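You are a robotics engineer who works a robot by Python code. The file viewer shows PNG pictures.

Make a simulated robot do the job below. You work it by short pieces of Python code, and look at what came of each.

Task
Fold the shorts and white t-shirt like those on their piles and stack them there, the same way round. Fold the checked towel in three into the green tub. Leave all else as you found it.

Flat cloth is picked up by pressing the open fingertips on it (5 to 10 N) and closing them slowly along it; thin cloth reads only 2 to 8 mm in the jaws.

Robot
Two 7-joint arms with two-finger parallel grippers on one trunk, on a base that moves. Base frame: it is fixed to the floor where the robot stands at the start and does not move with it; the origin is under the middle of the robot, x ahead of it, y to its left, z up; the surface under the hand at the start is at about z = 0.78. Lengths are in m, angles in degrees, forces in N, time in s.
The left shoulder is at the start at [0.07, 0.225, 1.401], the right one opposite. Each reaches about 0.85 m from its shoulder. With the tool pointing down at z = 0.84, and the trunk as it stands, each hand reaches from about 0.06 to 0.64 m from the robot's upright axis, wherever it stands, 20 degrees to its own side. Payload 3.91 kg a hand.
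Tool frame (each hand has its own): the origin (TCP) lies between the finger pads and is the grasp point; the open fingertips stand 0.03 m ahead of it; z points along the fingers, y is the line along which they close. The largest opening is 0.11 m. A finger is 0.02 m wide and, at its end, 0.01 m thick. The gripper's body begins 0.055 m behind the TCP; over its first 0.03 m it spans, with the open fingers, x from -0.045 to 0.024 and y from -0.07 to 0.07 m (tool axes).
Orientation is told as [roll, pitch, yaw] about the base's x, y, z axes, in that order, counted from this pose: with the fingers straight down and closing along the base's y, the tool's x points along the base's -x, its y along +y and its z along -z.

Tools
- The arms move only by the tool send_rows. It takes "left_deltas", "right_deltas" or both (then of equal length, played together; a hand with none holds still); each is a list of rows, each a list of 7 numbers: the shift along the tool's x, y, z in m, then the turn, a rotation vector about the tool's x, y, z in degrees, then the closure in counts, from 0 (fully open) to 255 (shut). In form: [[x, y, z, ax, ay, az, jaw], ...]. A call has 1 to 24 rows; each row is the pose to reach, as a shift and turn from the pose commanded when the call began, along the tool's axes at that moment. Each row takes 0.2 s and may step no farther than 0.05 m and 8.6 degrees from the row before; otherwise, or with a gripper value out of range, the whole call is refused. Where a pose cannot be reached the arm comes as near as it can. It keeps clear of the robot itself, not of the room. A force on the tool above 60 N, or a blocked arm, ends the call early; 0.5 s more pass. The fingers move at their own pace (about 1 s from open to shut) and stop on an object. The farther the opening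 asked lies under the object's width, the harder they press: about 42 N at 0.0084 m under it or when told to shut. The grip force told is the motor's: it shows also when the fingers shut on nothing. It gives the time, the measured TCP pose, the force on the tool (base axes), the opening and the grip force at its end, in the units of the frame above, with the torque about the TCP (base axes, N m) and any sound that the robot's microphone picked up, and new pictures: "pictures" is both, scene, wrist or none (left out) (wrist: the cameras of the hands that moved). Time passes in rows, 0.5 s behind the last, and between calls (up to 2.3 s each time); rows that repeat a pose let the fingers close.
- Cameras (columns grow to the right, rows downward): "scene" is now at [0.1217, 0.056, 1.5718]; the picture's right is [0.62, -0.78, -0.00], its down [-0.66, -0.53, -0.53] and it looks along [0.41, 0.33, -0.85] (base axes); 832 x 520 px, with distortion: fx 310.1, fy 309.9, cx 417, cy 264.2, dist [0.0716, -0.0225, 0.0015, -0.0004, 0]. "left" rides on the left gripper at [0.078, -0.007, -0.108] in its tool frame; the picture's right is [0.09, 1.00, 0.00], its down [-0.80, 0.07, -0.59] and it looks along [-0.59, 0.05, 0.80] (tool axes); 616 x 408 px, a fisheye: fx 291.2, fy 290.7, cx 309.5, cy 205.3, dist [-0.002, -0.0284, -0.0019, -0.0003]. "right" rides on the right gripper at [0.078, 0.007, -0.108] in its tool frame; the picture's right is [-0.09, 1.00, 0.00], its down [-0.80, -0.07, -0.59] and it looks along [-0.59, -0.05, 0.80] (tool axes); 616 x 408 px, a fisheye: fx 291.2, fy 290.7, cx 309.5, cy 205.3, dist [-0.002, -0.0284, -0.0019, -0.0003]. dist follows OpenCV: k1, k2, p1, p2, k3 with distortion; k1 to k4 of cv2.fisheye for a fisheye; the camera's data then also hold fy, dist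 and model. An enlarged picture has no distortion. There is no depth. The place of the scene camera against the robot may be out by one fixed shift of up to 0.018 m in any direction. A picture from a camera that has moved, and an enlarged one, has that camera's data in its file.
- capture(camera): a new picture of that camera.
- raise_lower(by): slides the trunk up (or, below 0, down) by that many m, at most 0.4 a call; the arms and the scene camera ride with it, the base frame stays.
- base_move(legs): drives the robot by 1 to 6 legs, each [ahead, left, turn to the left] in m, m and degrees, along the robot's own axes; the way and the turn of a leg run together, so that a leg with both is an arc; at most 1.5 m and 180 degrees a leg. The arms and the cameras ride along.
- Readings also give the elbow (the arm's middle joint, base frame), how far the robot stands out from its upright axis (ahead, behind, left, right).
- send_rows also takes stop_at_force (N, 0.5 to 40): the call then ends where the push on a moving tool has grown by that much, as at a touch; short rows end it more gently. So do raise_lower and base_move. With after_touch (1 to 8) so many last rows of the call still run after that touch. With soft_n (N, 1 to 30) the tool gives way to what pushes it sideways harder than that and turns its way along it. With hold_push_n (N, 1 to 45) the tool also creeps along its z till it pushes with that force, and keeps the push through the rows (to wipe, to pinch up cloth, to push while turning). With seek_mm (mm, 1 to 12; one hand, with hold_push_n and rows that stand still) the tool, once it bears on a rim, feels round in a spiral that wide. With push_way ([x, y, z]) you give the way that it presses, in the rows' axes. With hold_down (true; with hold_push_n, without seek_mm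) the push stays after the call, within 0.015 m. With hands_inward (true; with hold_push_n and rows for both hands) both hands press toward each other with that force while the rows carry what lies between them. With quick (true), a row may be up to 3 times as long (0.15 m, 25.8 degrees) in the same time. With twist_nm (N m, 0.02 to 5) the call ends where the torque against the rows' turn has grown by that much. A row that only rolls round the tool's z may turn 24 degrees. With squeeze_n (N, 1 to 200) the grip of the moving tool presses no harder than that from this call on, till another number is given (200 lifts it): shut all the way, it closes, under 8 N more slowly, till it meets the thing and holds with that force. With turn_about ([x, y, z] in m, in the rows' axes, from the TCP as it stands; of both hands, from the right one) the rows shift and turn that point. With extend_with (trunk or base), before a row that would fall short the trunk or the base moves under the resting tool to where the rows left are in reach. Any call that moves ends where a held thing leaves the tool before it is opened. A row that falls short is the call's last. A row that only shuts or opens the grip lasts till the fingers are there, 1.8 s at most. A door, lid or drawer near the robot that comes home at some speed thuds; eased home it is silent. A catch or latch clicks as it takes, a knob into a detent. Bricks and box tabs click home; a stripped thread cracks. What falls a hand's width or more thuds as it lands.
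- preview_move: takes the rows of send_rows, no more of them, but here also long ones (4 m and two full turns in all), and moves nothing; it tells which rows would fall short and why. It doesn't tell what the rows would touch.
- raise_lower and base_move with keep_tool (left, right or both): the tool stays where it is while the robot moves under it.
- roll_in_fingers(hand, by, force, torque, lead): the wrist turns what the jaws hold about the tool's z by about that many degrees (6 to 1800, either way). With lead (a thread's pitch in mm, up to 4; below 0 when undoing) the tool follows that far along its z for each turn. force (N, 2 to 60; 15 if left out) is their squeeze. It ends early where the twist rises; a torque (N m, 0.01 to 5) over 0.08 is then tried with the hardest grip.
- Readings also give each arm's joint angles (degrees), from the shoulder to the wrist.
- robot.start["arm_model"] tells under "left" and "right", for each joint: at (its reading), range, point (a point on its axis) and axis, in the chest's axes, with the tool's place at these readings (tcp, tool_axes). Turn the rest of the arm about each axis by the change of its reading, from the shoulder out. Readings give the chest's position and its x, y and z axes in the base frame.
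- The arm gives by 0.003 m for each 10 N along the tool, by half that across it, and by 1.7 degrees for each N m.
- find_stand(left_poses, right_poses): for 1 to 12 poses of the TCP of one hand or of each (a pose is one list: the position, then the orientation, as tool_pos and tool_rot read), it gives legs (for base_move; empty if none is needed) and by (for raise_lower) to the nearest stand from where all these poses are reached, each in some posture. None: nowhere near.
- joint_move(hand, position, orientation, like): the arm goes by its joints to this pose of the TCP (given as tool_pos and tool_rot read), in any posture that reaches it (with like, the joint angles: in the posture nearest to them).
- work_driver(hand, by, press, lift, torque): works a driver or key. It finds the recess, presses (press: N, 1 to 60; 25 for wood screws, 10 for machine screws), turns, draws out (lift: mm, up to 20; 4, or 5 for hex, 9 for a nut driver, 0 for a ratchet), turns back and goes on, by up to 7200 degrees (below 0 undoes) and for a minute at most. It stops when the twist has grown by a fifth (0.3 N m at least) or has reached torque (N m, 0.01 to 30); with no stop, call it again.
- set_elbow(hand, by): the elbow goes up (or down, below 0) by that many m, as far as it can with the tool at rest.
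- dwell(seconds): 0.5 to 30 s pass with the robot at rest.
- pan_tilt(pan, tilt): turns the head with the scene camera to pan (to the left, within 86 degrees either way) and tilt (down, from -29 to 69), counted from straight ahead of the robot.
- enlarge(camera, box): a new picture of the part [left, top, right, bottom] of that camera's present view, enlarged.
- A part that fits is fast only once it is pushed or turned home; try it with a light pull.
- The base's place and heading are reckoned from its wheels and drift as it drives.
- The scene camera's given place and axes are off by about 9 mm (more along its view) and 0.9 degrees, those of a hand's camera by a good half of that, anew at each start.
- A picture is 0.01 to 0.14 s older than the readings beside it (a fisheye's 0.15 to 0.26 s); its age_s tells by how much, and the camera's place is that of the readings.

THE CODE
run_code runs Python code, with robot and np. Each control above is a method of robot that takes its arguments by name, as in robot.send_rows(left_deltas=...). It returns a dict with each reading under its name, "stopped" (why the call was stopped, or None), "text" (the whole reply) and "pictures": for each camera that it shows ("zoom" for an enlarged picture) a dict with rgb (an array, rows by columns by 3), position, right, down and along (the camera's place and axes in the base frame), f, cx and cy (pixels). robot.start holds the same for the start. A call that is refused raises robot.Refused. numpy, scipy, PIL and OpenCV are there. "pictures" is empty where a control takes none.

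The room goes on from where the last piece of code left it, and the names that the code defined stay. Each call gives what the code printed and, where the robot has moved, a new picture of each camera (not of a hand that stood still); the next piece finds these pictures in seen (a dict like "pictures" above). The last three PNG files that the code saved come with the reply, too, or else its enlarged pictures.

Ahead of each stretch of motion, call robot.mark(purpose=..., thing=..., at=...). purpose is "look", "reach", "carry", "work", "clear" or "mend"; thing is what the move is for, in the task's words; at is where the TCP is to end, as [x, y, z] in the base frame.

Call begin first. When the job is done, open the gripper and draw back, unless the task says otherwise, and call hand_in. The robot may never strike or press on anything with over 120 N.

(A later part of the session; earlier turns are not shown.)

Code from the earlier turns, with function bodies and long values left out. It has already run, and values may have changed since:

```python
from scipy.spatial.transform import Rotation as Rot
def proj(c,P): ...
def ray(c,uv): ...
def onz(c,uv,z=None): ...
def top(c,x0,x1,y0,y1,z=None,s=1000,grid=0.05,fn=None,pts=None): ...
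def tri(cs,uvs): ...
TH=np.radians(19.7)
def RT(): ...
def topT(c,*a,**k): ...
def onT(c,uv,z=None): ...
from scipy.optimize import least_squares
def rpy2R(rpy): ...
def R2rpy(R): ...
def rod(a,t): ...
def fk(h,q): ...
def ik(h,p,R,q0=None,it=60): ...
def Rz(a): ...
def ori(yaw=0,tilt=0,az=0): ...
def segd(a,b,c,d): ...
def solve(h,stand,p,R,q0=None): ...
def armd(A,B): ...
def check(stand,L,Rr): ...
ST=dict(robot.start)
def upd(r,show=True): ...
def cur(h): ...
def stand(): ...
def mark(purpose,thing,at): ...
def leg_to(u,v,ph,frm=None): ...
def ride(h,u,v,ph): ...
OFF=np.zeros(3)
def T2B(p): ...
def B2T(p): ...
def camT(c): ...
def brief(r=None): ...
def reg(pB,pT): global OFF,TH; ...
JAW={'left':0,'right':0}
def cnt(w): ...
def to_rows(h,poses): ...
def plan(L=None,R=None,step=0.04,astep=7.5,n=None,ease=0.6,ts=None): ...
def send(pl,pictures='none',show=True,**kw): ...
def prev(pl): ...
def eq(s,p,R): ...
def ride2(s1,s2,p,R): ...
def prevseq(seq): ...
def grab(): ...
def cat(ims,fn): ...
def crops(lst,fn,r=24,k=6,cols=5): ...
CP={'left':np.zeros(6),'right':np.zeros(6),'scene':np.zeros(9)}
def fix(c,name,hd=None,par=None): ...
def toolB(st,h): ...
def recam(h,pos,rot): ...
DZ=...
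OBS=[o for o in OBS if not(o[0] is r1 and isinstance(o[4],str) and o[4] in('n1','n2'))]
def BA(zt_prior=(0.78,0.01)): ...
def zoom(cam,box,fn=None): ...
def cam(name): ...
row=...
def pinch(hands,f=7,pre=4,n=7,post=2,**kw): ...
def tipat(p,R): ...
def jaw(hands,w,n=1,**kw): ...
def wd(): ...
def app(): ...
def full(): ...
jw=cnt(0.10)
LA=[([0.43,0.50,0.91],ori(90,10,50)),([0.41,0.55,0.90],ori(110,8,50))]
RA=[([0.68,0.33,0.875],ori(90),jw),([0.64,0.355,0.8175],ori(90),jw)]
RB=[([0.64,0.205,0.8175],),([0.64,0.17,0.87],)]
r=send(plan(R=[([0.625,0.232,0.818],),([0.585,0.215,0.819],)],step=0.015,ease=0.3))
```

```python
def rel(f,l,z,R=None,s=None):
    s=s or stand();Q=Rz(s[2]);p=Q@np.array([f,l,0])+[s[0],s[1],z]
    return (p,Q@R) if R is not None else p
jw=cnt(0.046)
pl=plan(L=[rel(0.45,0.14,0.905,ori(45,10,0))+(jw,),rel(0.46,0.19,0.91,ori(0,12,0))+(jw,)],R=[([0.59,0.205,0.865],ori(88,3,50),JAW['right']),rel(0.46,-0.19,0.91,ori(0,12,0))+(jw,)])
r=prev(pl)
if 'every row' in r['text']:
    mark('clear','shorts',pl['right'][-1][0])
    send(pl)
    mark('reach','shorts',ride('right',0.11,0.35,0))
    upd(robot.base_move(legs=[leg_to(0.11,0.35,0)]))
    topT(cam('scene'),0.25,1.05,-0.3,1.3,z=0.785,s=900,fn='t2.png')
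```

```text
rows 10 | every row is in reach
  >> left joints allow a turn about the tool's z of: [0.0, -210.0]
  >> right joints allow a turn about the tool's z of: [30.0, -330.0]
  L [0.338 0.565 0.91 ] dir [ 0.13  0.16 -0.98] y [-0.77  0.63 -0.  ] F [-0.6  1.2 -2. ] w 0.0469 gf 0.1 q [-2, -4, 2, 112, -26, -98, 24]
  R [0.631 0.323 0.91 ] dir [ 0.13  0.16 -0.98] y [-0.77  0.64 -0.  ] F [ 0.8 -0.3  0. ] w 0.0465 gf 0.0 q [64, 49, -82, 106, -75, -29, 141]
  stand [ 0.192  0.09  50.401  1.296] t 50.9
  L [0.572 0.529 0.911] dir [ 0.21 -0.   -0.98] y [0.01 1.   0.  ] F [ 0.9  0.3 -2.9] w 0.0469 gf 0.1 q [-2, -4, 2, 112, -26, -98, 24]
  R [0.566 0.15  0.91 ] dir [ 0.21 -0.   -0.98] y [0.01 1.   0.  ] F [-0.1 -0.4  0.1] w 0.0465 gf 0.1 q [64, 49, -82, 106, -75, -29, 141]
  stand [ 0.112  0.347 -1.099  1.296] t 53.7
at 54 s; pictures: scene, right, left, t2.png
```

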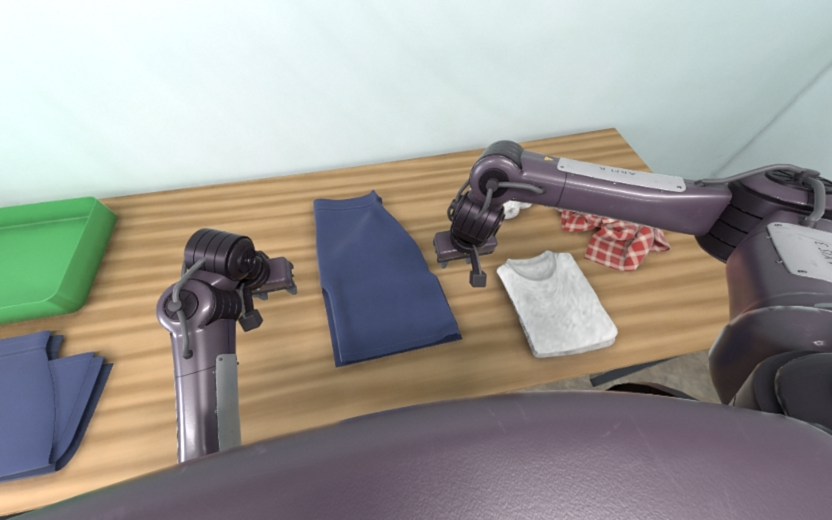

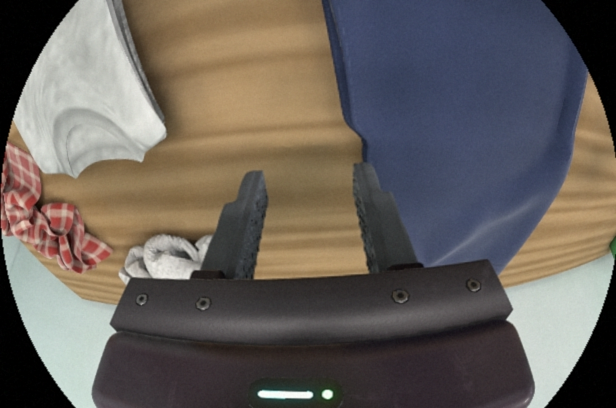

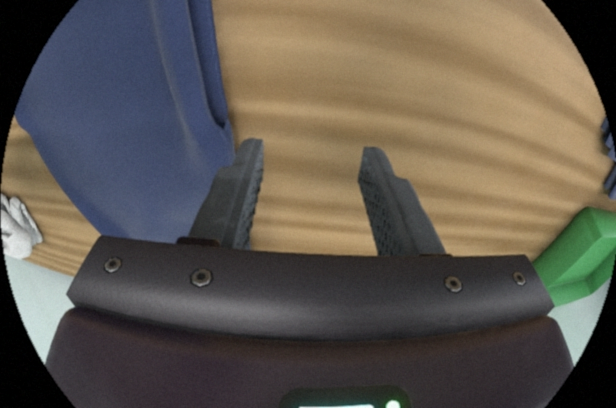

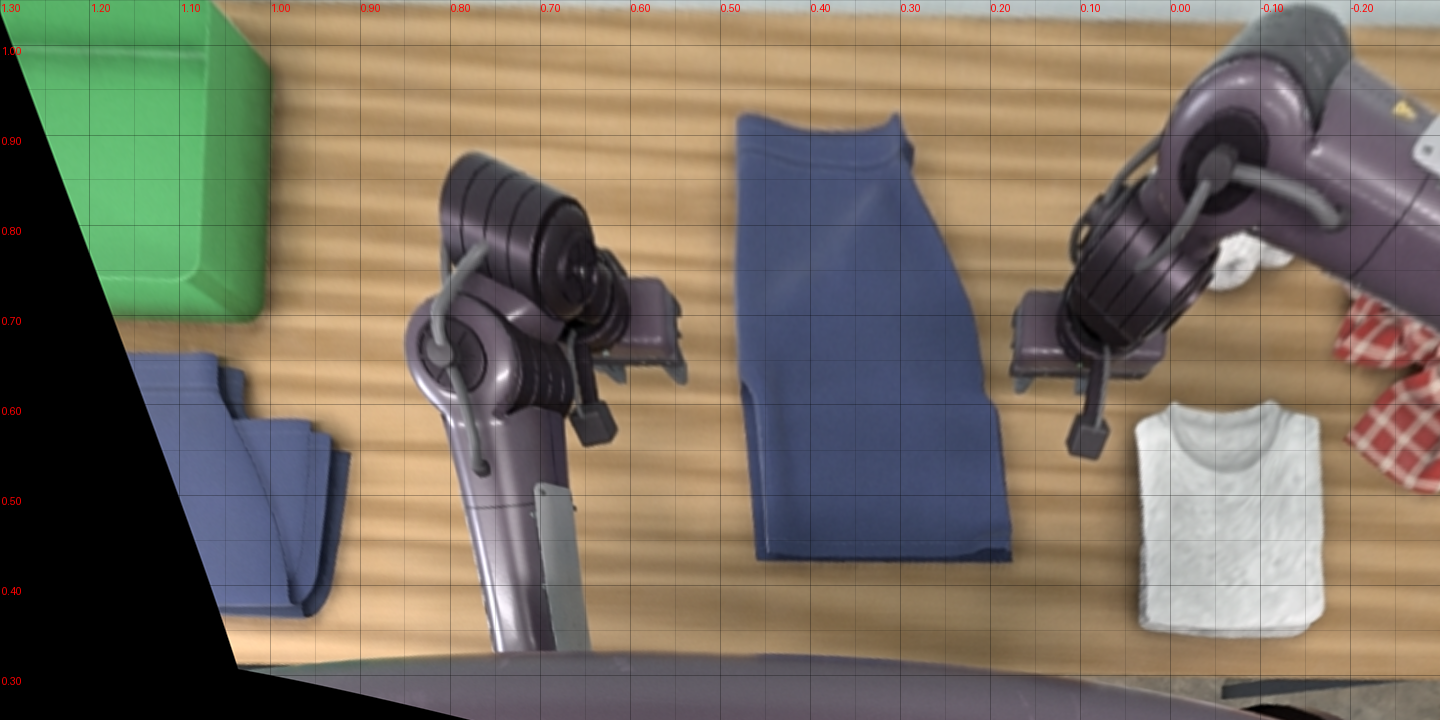

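```python
UFAR=1.032
def autoreg(c=None,apply=True):
    global TH,OFF
    c=c or cam('scene');ua,va,_,_=stand();v0,v1=max(va-0.9,-0.5),min(va+0.9,1.0)
    a=np.asarray(topT(c,0.96,1.10,v0,v1,z=0.781,s=1000,grid=0)).astype(float)
    wood=(a[...,0]-a[...,2]>35)&(a[...,0]>a[...,1]);wall=(a.min(2)>150)&(abs(a[...,0]-a[...,2])<30)
    P=[]
    for x in range(0,a.shape[1],5):
        for y in range(12,a.shape[0]-8):
            if wood[y:y+8,x].all() and wall[y-12:y-6,x].all():
                g=a[y-6:y+4,x,0]-a[y-6:y+4,x,2];h=(g[0]+g[-1])/2;k=np.argmax(g>h)
                P.append((v1-(x+.5)/1000,1.10-(y-6+k)/1000));break
    P=np.array(P);m=np.ones(len(P),bool)
    for _ in range(5):
        co=np.polyfit(P[m,0],P[m,1],1);m=abs(np.polyval(co,P[:,0])-P[:,1])<0.003
    ang=-np.arctan(co[0]);print('edge pts',m.sum(),'v range',P[m,0].min().round(2),P[m,0].max().round(2),'angle',np.degrees(ang).round(2),'u at robot',np.polyval(co,va).round(4))
    if apply:
        pe=T2B([np.polyval(co,va),va,0]);pr=T2B([ua,va,0]);TH+=ang
        OFF=OFF+RT()@np.array([B2T(pe)[0]-UFAR,B2T(pr)[1]-va,0]);print('stand',np.round(stand(),3))
autoreg()
zl=zoom('left',[0,0,400,260]);zr=zoom('right',[216,0,616,260])
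a=topT(zl,0.4,0.8,0.3,0.6,z=0.786,s=1800,pts=[cur('left')[0]]);b=topT(zr,0.4,0.8,0.1,0.4,z=0.786,s=1800,pts=[cur('right')[0]])
cat([a,b],'t1.png')
zs=zoom('scene',[270,175,500,380],'z1.png')
topT(zs,0.38,0.98,0.1,0.6,z=0.786,s=1400,fn='t2.png');
```

```text
edge pts 275 v range -0.5 1.0 angle -1.42 u at robot 1.0387
stand [0.105 0.347 0.323 1.296]
at 54 s; pictures: t1.png, z1.png, t2.png
```

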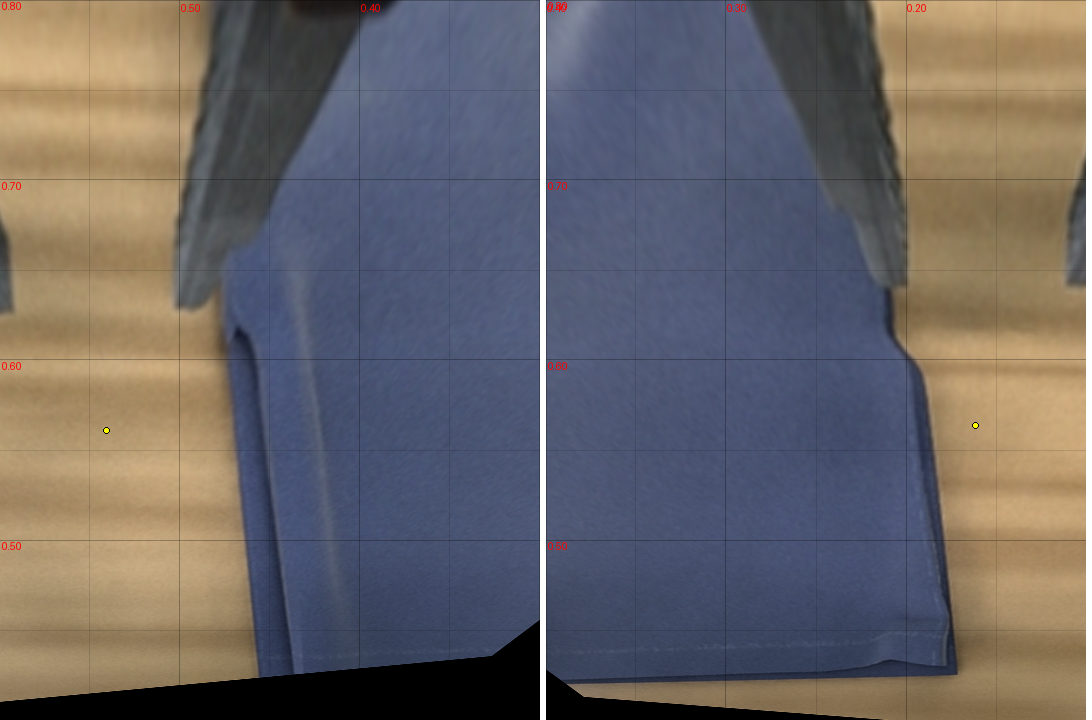

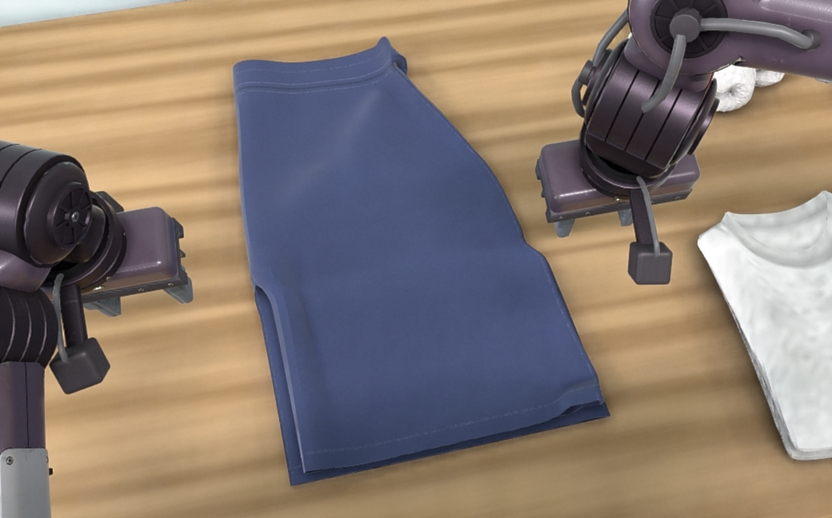

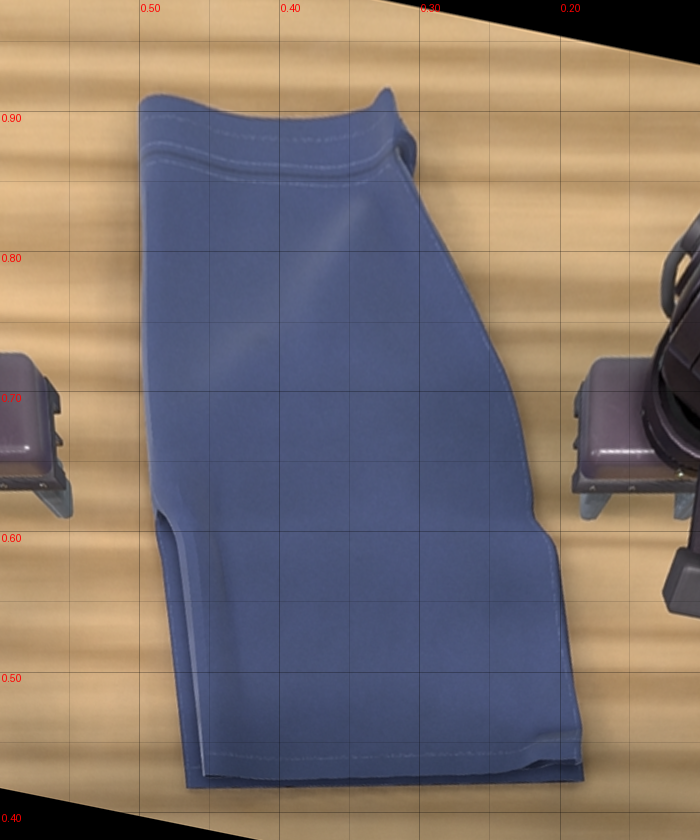

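```python
def fix(c,name,hd=None,par=None):
    c=c.get('raw',c)
    x=(CP if par is None else par)[name];d=dict(c);d['raw']=c;A=np.stack([c['right'],c['down'],c['along']],1)
    U,_,Vt=np.linalg.svd(A);A=U@Vt
    d['position']=c['position']+A@x[:3]
    if name=='scene':
        d['position']=d['position']+Rz(ST['robot x, y, heading'][2] if hd is None else hd)@x[6:9]
        if len(x)>9: d['position']=d['position']+np.r_[x[9:11],0]
    A=A@Rot.from_rotvec(x[3:6]).as_matrix();d['right'],d['down'],d['along']=A[:,0],A[:,1],A[:,2]
    return d
def BA(zt_prior=(0.781,0.0015)):
    names=sorted({o[4] for o in OBS if isinstance(o[4],str)})
    X0=[]
    for k in names:
        o=[o for o in OBS if isinstance(o[4],str) and o[4]==k][0];X0.append(onz(o[0],o[3],0.785)[0])
    x0=np.r_[np.zeros(23),0.78,0.008,0.0,np.ravel(X0)]
    def res(x):
        par={'left':x[:6],'right':x[6:12],'scene':x[12:23]};X=dict(zip(names,x[26:].reshape(-1,3)));out=[]
        for c,nm,hd,uv,pt,sg in OBS:
            if isinstance(pt,str):P=X[pt]
            else:
                p,Q=toolB(pt[1],pt[2]);w=pt[1][pt[2]+'_grip_width']/2+x[25]
                P=p+Q@(np.array([x[24],pt[3]*w,0.03]) if pt[0]=='tip' else np.array([0,pt[3]*(w+0.004),0.03]))
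            out+=list((proj(fix(c,nm,hd,par),P)[0]-uv)/sg)
        sw=np.r_[0.004,0.004,0.012,[np.radians(0.5)]*3]
        out+=list(x[:6]/sw)+list(x[6:12]/sw)+list(x[12:23]/np.r_[0.007,0.007,0.02,[np.radians(0.9)]*3,[0.01]*5])
        out+=[(x[23]-zt_prior[0])/zt_prior[1],(x[24]-0.008)/0.002,x[25]/0.001]
        out+=[(X[k][2]-x[23]-DZ[k][0])/DZ[k][1] for k in names if k in DZ]
        return np.array(out)
    s=least_squares(res,x0,loss='soft_l1',f_scale=2.5,x_scale=0.01);x=s.x
    CP.update({'left':x[:6],'right':x[6:12],'scene':x[12:23]})
    for k in CP:print(k,(CP[k][:3]*1000).round(1),np.degrees(CP[k][3:6]).round(2),(CP[k][6:]*1000).round(1))
    print('table z',x[23],'tip x,y',x[24:26],'cost',s.cost)
    print([ (o[4] if isinstance(o[4],str) else o[4][0],o[1][0],r.round(1).tolist()) for o,r in zip(OBS,s.fun[:2*len(OBS)].reshape(-1,2)) if abs(r).max()>1.2])
    return {k:B2T(v).round(4).tolist() for k,v in zip(names,x[26:].reshape(-1,3))}
zs=zoom('scene',[270,175,500,380]);zl=zoom('left',[0,0,616,408],'z1.png');zr=zoom('right',[0,0,616,408],'z2.png');zt=zoom('scene',[420,190,680,370],'z3.png')
```

```text
at 54 s; pictures: z1.png, z2.png, z3.png
```

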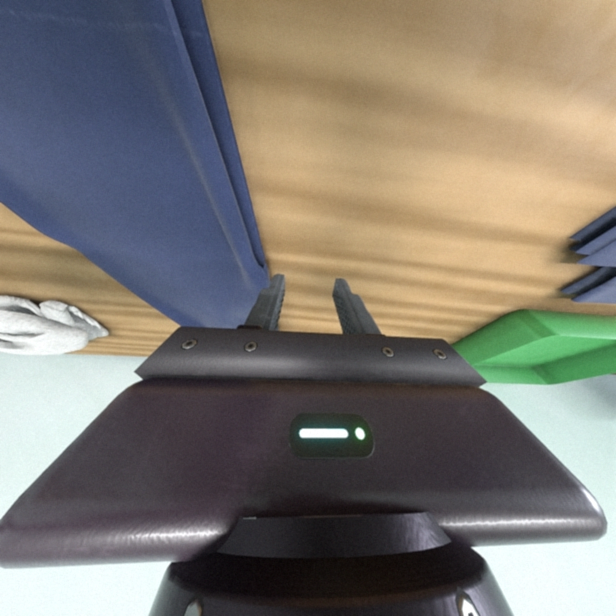

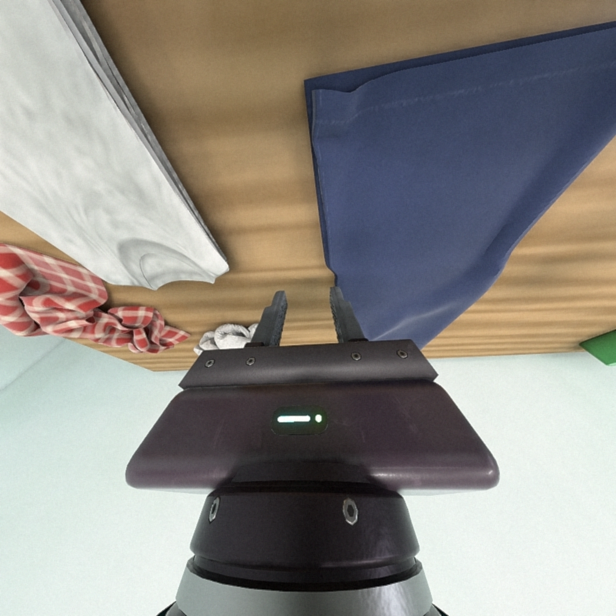

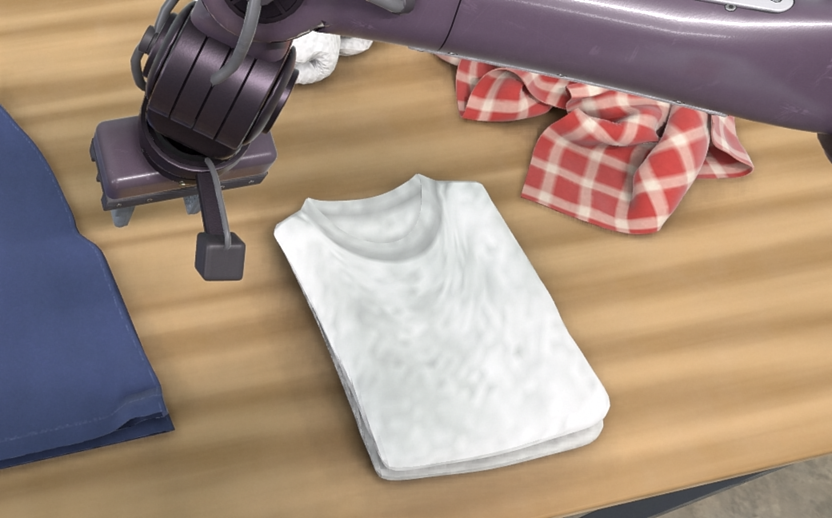

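```python
hd=ST['robot x, y, heading'][2];st2=dict(ST)
def ob(c,nm,uv,pt,sg): OBS.append((c['raw'],nm,hd,uv,pt,sg))
ob(zs,'scene',(610,416),'h2',2);ob(zr,'right',(304.5,80),'h2',1);DZ['h2']=(0.002,0.002)
ob(zs,'scene',(256,287),'c2',3);ob(zl,'left',(267,266),'c2',1.5);DZ['c2']=(0.006,0.004)
ob(zt,'scene',(307,198),'k1',2);ob(zr,'right',(214,283),'k1',1)
ob(zt,'scene',(418,174),'k2',2);ob(zr,'right',(156,290),'k2',1)
ob(zt,'scene',(120,225),('ctr',st2,'right',1),3);ob(zt,'scene',(193,213),('ctr',st2,'right',-1),3)
ob(zs,'scene',(107,314),('ctr',st2,'left',1),3);ob(zs,'scene',(186,302),('ctr',st2,'left',-1),3)
ob(zt,'scene',(174,430),'h2',2)
X=BA();print({k:X[k] for k in('h2','c2','k1','k2')})
autoreg()
zl=zoom('left',[0,0,400,260]);zr=zoom('right',[216,0,616,260]);zs=zoom('scene',[270,175,500,380])
a=topT(zl,0.4,0.8,0.3,0.55,z=0.786,s=1600,pts=[cur('left')[0]]);b=topT(zr,0.4,0.8,0.15,0.4,z=0.786,s=1600,pts=[cur('right')[0]])
cat([a,b,topT(zs,0.4,0.8,0.15,0.55,z=0.786,s=1600)],'t1.png')
```

```text
left [-0.7  4.3 19.1] [-0.23 -0.07  0.38] []
right [ 1.  -2.7  0.9] [ 0.13 -0.24  0.02] []
scene [ 6.3 -8.  -1. ] [ 1.01 -0.39 -0.04] [  5.8   2.1   8.7  -3.6 -17.4]
table z 0.7827538130172406 tip x,y [0.00621004 0.00099019] cost 40.478894395386135
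[('tip', 'l', [-1.1, 1.4]), ('tip', 'l', [1.0, -1.5]), ('tip', 'l', [1.4, -0.3]), ('tip', 'r', [-1.7, -1.7]), ('tip', 'r', [-1.1, -1.5]), ('tip', 'r', [1.3, 1.4]), ('tip', 'r', [1.3, 1.4]), ('ctr', 's', [1.4, -1.1]), ('hemL', 'r', [2.8, -1.0]), ('ctr', 's', [-0.5, -1.4]), ('ctr', 's', [-1.3, -1.7]), ('ctr', 's', [2.4, 0.0])]
{'h2': [0.4285, 0.1723, 0.786], 'c2': [0.6179, 0.4757, 0.7879], 'k1': [0.5988, 0.0082, 0.8091], 'k2': [0.6037, -0.0964, 0.8089]}
edge pts 275 v range -0.5 1.0 angle -0.02 u at robot 1.0423
stand [0.095 0.347 0.339 1.296]
at 54 s; pictures: t1.png
```

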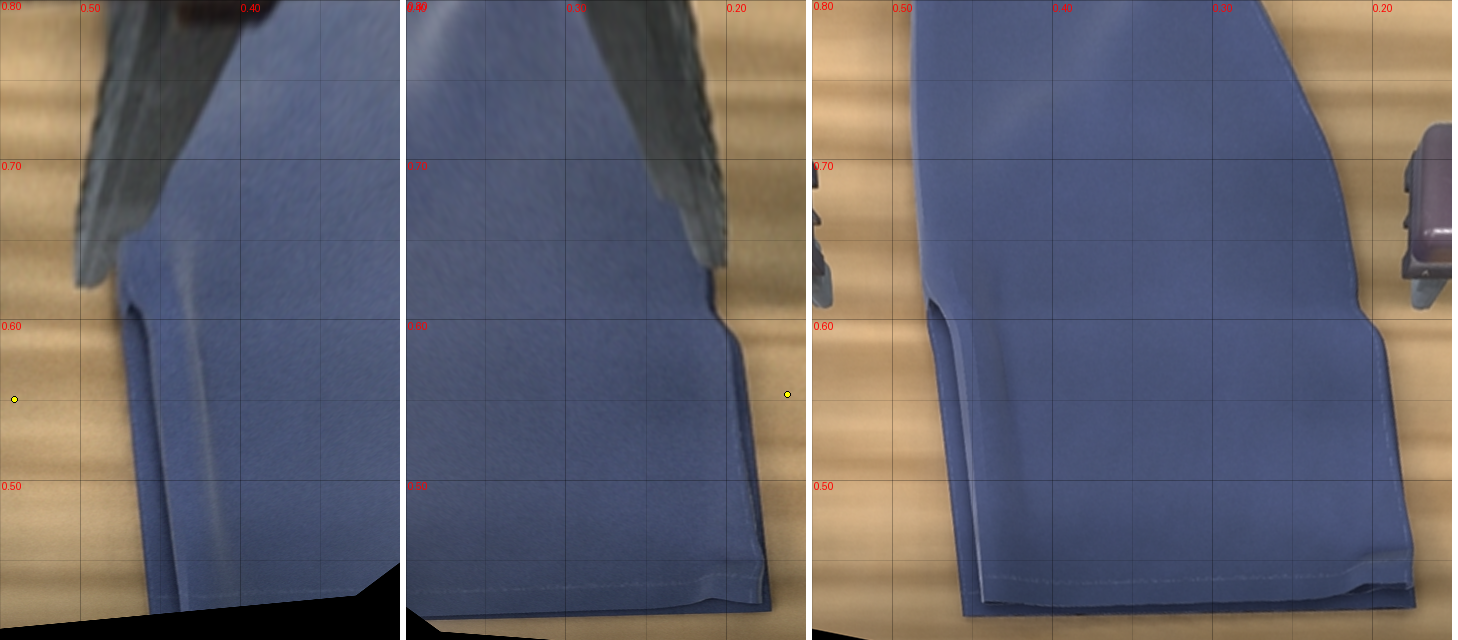

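```python
oL=ori(0,7,-90);oR=ori(0,7,90)
pl=plan(L=[([0.61,0.475,0.865],ori(0,5,-45)),(tipat([0.622,0.464,0.797],oL),oL)],R=[([0.61,0.215,0.865],ori(0,5,45)),(tipat([0.622,0.226,0.797],oR),oR)],step=0.03)
# preview on through the closing shift and the lift
def ext(pl,h,poses): return {k:(v+[(np.array(p,float),R,0) for p,R in poses[k]]) for k,v in pl.items()}
oU=ori(0,50,0)
r=prev(ext(pl,0,{'left':[(tipat([0.622,0.445,0.785],oL),oL),([0.61,0.447,0.9],ori(0,15,0)),([0.58,0.447,1.0],ori(0,35,0)),([0.56,0.447,1.13],oU)],
                 'right':[(tipat([0.622,0.245,0.785],oR),oR),([0.61,0.243,0.9],ori(0,15,0)),([0.58,0.243,1.0],ori(0,35,0)),([0.56,0.243,1.13],oU)]}))
```

```text
rows 9 | right hand would fall short: row 9 (row 9: joint 5, 7 at its end (1 is at the shoulder); short by 0.083 m and 9.0 degrees; another posture of the arm reaches the last pose; with extend_with the robot looks for a place from which the rows are in reach)
at 54 s; pictures: scene
```

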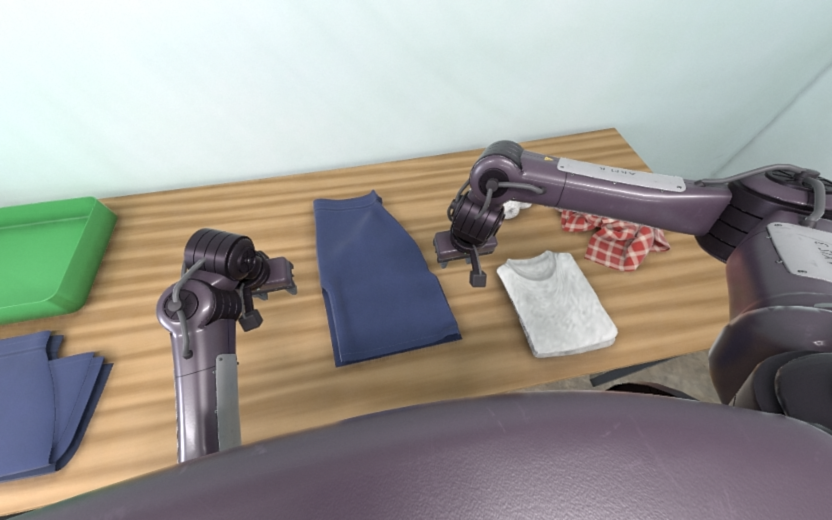

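```python
s0=stand();s1=(s0[0],s0[1],s0[2],1.44);s2=(-0.04,1.10,0,1.44)
def pair(s,u,vc,z,t,hw=0.102): return (s,([u,vc+hw,z],ori(0,t,0)),([u,vc-hw,z],ori(0,t,0)))
seq=[(s0,(tipat([0.622,0.464,0.797],oL),oL),(tipat([0.622,0.226,0.797],oR),oR)),(s0,(tipat([0.622,0.445,0.785],oL),oL),(tipat([0.622,0.245,0.785],oR),oR)),
     pair(s0,0.615,0.345,0.9,15),pair(s0,0.60,0.345,0.99,35),pair(s2,0.60,1.10,1.13,40),pair(s2,0.55,1.10,1.05,45),pair(s2,0.45,1.10,0.94,45),pair(s2,0.34,1.10,0.845,45),pair(s2,0.30,1.10,0.90,45)]
prevseq(seq);
```

```text
every row is in reach
at 54 s; pictures: scene
```

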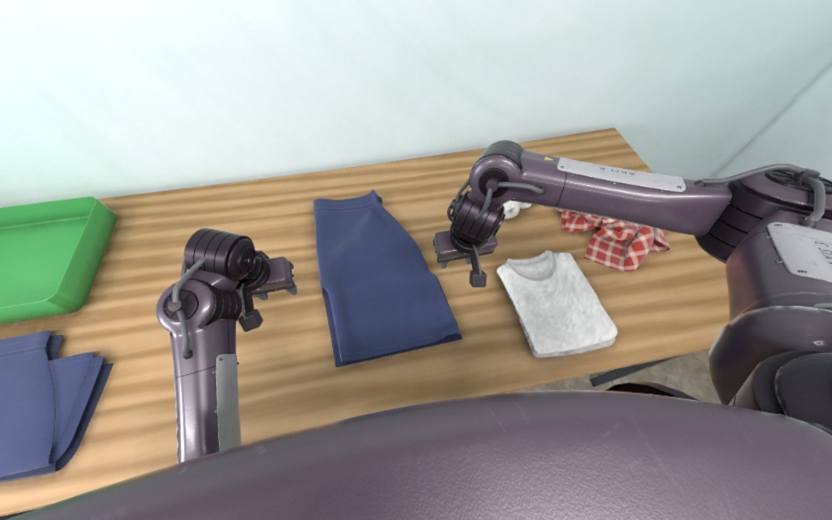

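```python
mark('reach','shorts',tipat([0.622,0.464,0.786],oL))
send(pl)
def press(hands,f=8,n=6): return upd(robot.send_rows(**{h+'_deltas':[row(JAW[h])]*n for h in hands},hold_push_n=f))
r=press(['left','right'],8,7)
zoom('left',[200,60,420,240],'z1.png');zoom('right',[200,90,420,270],'z2.png');
```

```text
>> left joints allow a turn about the tool's z of: [280.0, -70.0]
  >> right joints allow a turn about the tool's z of: [60.0, -330.0]
  L [0.622 0.469 0.827] dir [-0.   -0.12 -0.99] y [ 0.    0.99 -0.12] F [ 2.1 -0.   0. ] w 0.0469 gf 0.0 q [17, -8, 0, 76, -22, -92, 23]
  R [0.621 0.223 0.827] dir [ 0.    0.12 -0.99] y [-0.    0.99  0.12] F [-0.9 -0.4  1.3] w 0.0465 gf 0.1 q [64, 27, -86, 67, -68, -13, 126]
  stand [0.095 0.348 0.339 1.295] t 55.3
  >> left joints allow a turn about the tool's z of: [330.0, -50.0]
  >> right joints allow a turn about the tool's z of: [60.0, -330.0]
  L [0.622 0.467 0.814] dir [-0.   -0.12 -0.99] y [ 0.    0.99 -0.12] F [-0.7 -0.3  9.2] w 0.0469 gf 0.1 q [17, -8, -1, 73, -21, -90, 24]
  R [0.622 0.225 0.818] dir [ 0.    0.12 -0.99] y [-0.    0.99  0.12] F [-1.  -0.4  1.8] w 0.0465 gf 0.0 q [63, 26, -86, 65, -67, -13, 125]
  stand [0.095 0.348 0.339 1.295] t 57.1
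at 57 s; pictures: scene, right, left, z1.png, z2.png
```

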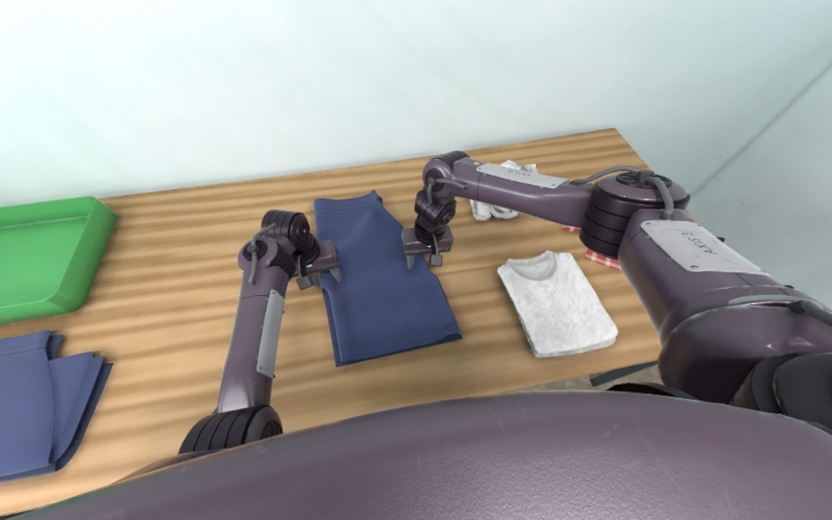

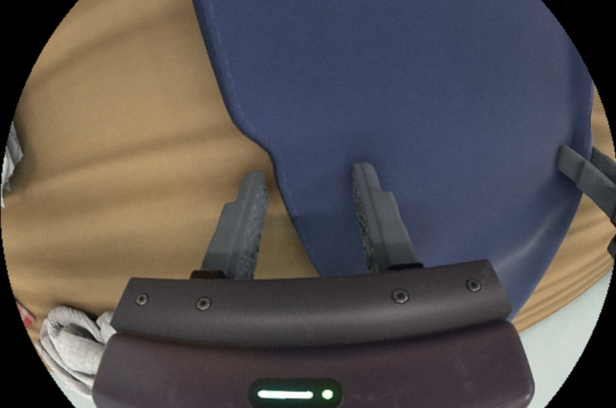

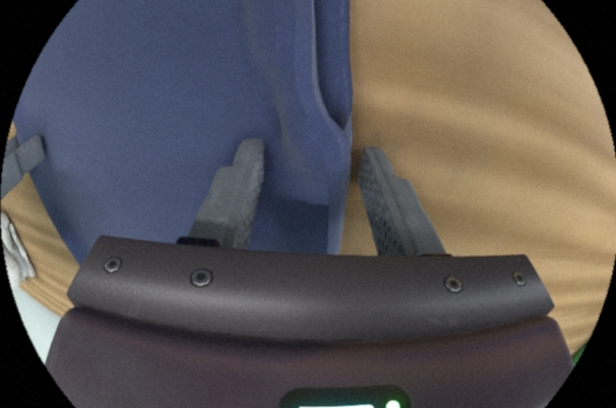

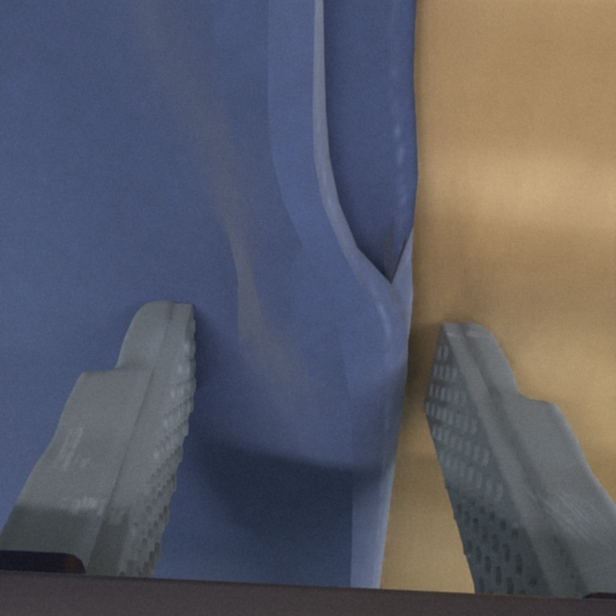

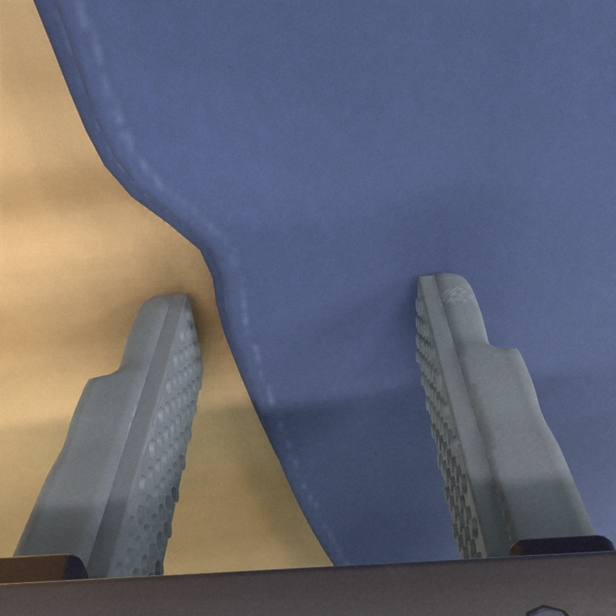

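```python
def scoop(sh,f=8,pre=4,n=9,post=3,wend=0.013):
    """sh: {hand: shift of the tool (table frame) while the jaws close}"""
    a={}
    for h,d in sh.items():
        p,R=cur(h);j0=JAW[h];j1=cnt(wend);d=np.array(d,float)
        poses=[(p,R,j0)]*pre+[(p+d*(i+1)/n,R,round(j0+(j1-j0)*(i+1)/n)) for i in range(n)]+[(p+d,R,255)]*post
        a[h+'_deltas']=to_rows(h,poses)
    r=upd(robot.send_rows(**a,hold_push_n=f))
    for h in sh:JAW[h]=255
    return r
mark('work','shorts',cur('left')[0]+[0,-0.014,0])
r=scoop({'left':[0,-0.014,0],'right':[0,0.015,0]},pre=6,n=8)
zoom('left',[200,60,420,240],'z1.png');zoom('right',[200,90,420,270],'z2.png');
```

```text
>> left joints allow a turn about the tool's z of: [330.0, -20.0]
  >> right joints allow a turn about the tool's z of: [170.0, -330.0]
  L [0.622 0.453 0.817] dir [ 0.   -0.12 -0.99] y [ 0.    0.99 -0.12] F [0.8 1.1 8. ] w 0.007 gf 15.6 q [17, -8, -3, 73, -20, -90, 25]
  R [0.623 0.24  0.815] dir [ 0.    0.13 -0.99] y [-0.    0.99  0.13] F [-0.9 -1.3  8.4] w 0.0036 gf 41.8 q [63, 23, -86, 63, -67, -13, 125]
  stand [0.095 0.348 0.339 1.295] t 65.5
at 66 s; pictures: scene, right, left, z1.png, z2.png
```

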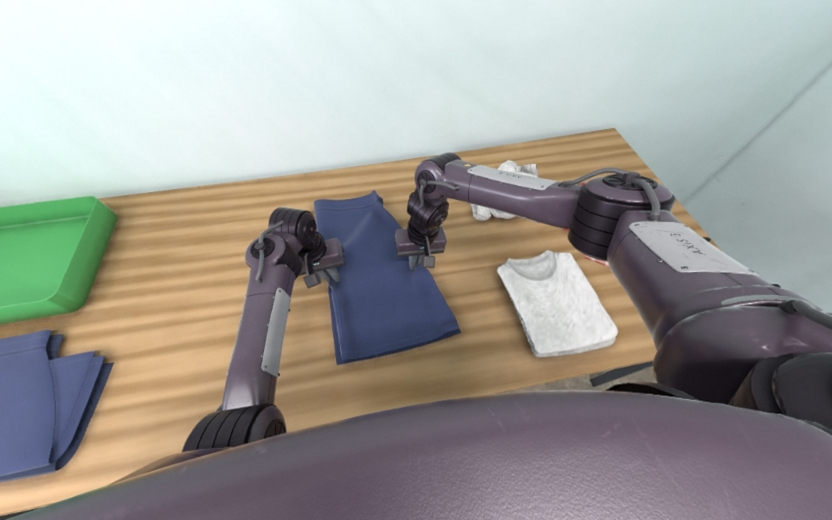

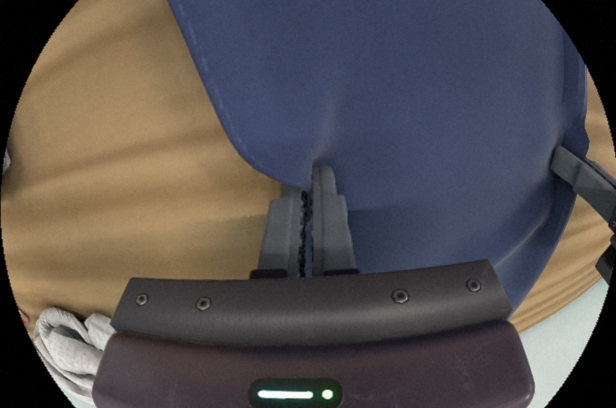

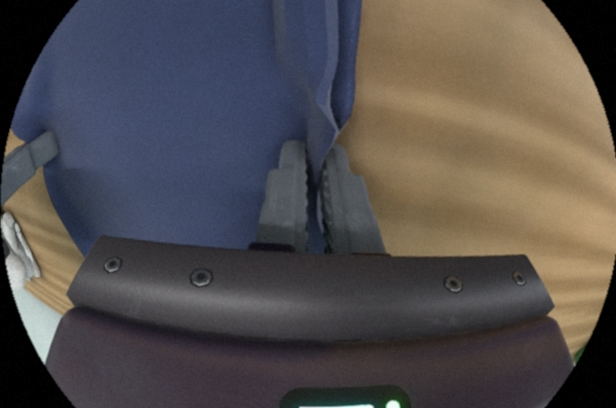

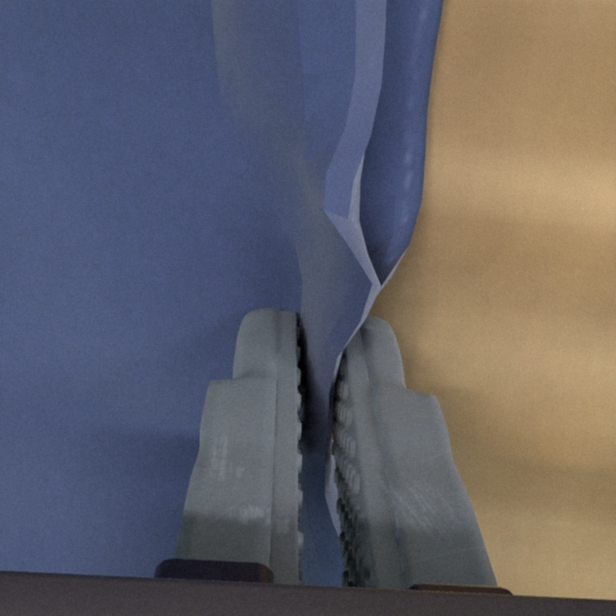

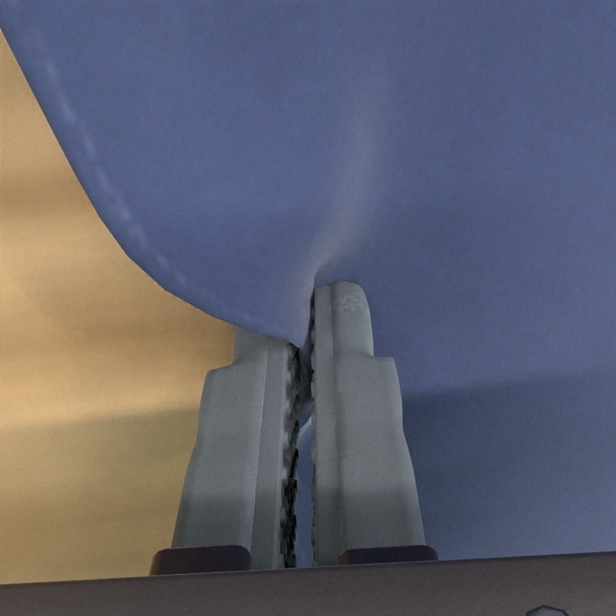

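```python
mark('carry','shorts',[0.615,0.45,0.90])
r=send(plan(L=[([0.617,0.452,0.895],ori(0,14,-15))],R=[([0.617,0.241,0.895],ori(0,14,15))],step=0.02))
zoom('scene',[270,175,500,380],'z1.png');
```

```text
>> left joints allow a turn about the tool's z of: [260.0, -230.0]
  >> right joints allow a turn about the tool's z of: [40.0, -340.0]
  L [0.617 0.452 0.891] dir [ 0.23 -0.07 -0.97] y [ 0.01  1.   -0.07] F [ 3.1 -2.5 -3.4] w 0.0055 gf 8.8 q [10, -4, -11, 95, -19, -91, 29]
  R [0.617 0.241 0.892] dir [ 0.23  0.06 -0.97] y [-0.01  1.    0.06] F [-0.6  2.5 -1.2] w 0.0032 gf 41.9 q [66, 33, -83, 88, -70, -28, 138]
  stand [0.095 0.348 0.339 1.295] t 67.0
at 67 s; pictures: scene, right, left, z1.png
```

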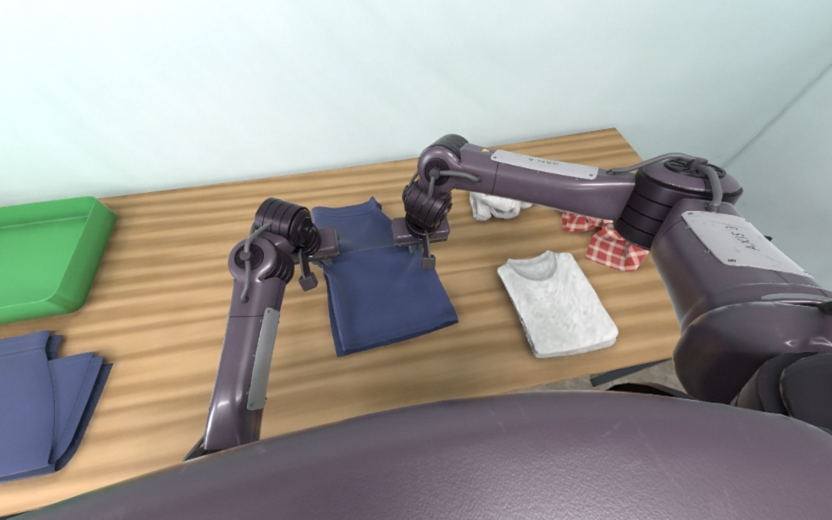

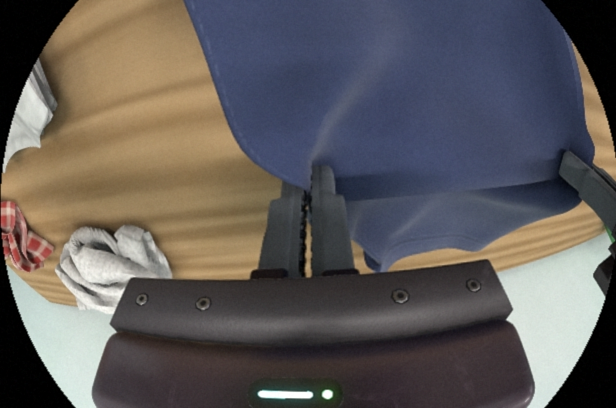

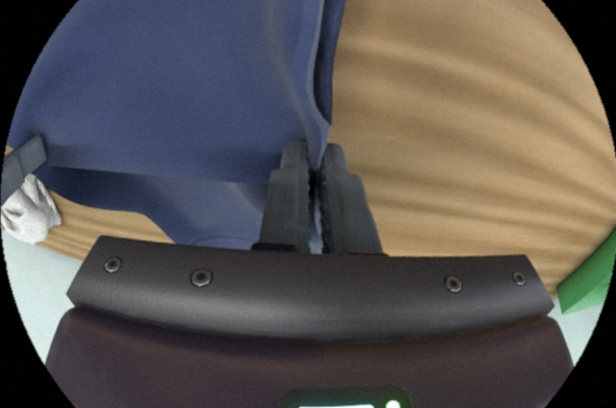

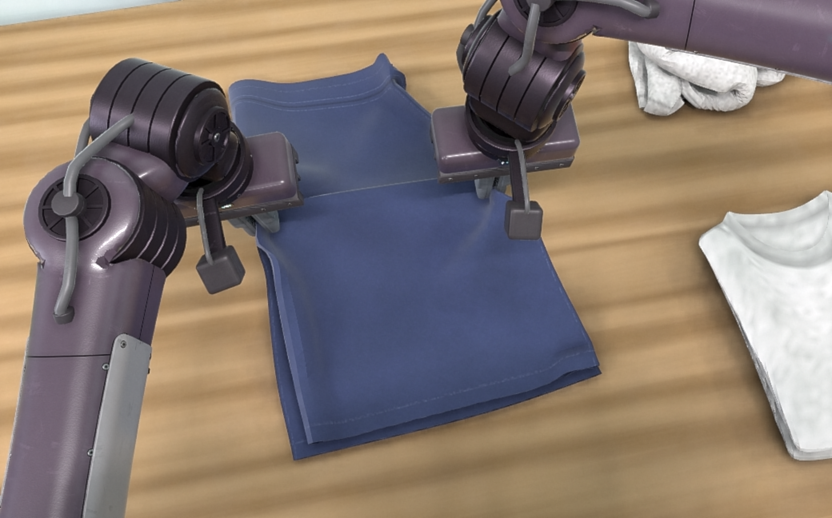

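```python
mark('carry','shorts',[0.60,0.449,1.135])
r=send(plan(L=[([0.60,0.450,0.99],ori(0,35,-3))],R=[([0.60,0.243,0.99],ori(0,35,3))],step=0.025,astep=5))
if not r['stopped'] and min(ST['left_grip_width'],ST['right_grip_width'])>0.002:
    upd(robot.raise_lower(by=0.143))
zoom('scene',[250,175,500,380],'z1.png');
```

```text
>> left joints allow a turn about the tool's z of: [270.0, -210.0]
  >> right joints allow a turn about the tool's z of: [20.0, -350.0]
  L [0.6   0.449 0.99 ] dir [ 0.57 -0.03 -0.82] y [ 0.01  1.   -0.03] F [ 2.4 -1.2 -3.9] w 0.0051 gf 8.0 q [7, 14, -25, 118, -14, -85, 42]
  R [0.6   0.244 0.99 ] dir [ 0.57  0.02 -0.82] y [-0.01  1.    0.03] F [ 0.8  0.8 -1.9] w 0.003 gf 42.4 q [70, 40, -83, 113, -74, -48, 153]
  stand [0.095 0.348 0.339 1.296] t 68.5
  L [0.6   0.45  1.131] dir [ 0.57 -0.03 -0.82] y [ 0.01  1.   -0.03] F [ 2.  -1.2 -3.7] w 0.0051 gf 7.6 q [7, 14, -26, 118, -8, -85, 38]
  R [0.601 0.244 1.131] dir [ 0.57  0.02 -0.82] y [-0.01  1.    0.03] F [-0.5  0.8 -1.7] w 0.003 gf 41.8 q [71, 40, -84, 113, -73, -47, 153]
  stand [0.095 0.348 0.339 1.438] t 70.8
at 71 s; pictures: scene, right, left, z1.png
```

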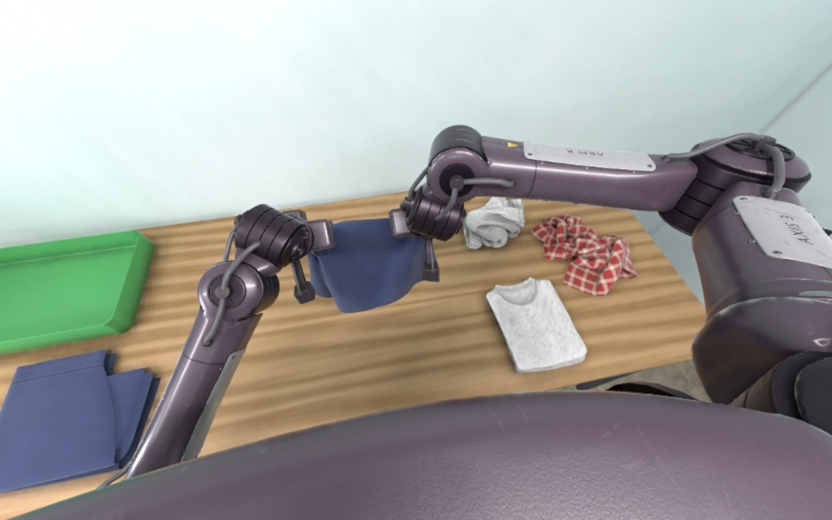

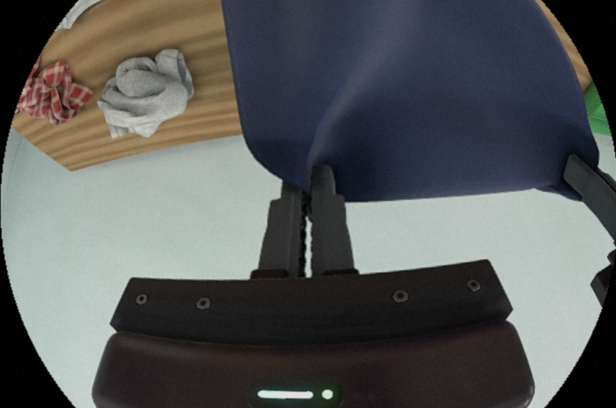

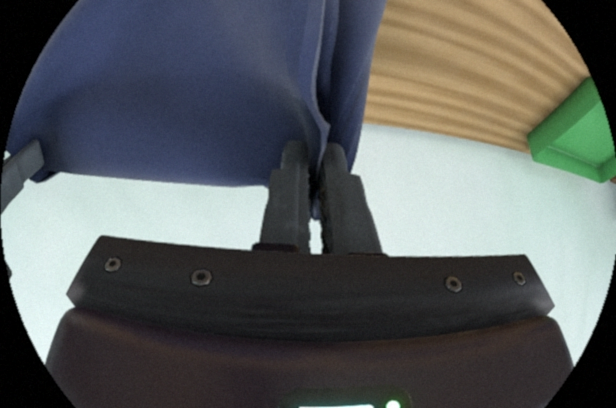

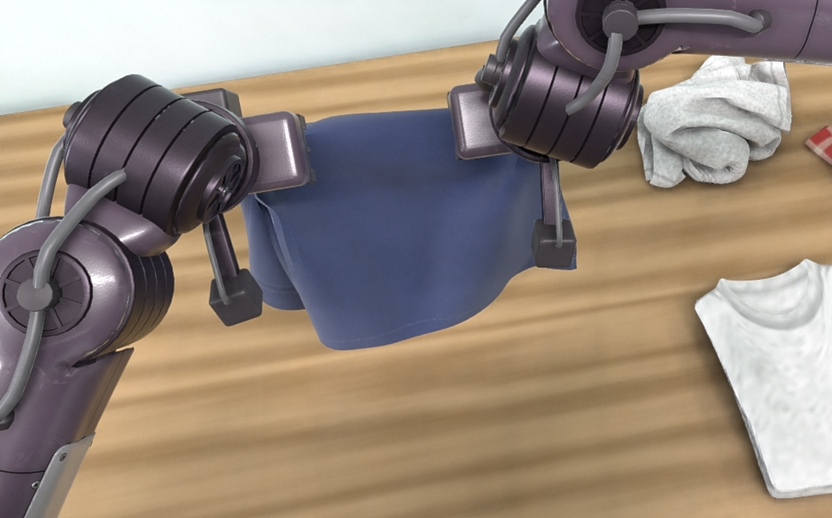

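```python
zl=zoom('left',[0,0,616,408],'z1.png');zr=zoom('right',[0,0,616,408],'z2.png')
topT(cam('scene'),0.25,0.8,0.75,1.35,z=0.808,s=1400,fn='t2.png');
```

```text
at 74 s; pictures: z1.png, z2.png, t2.png
```

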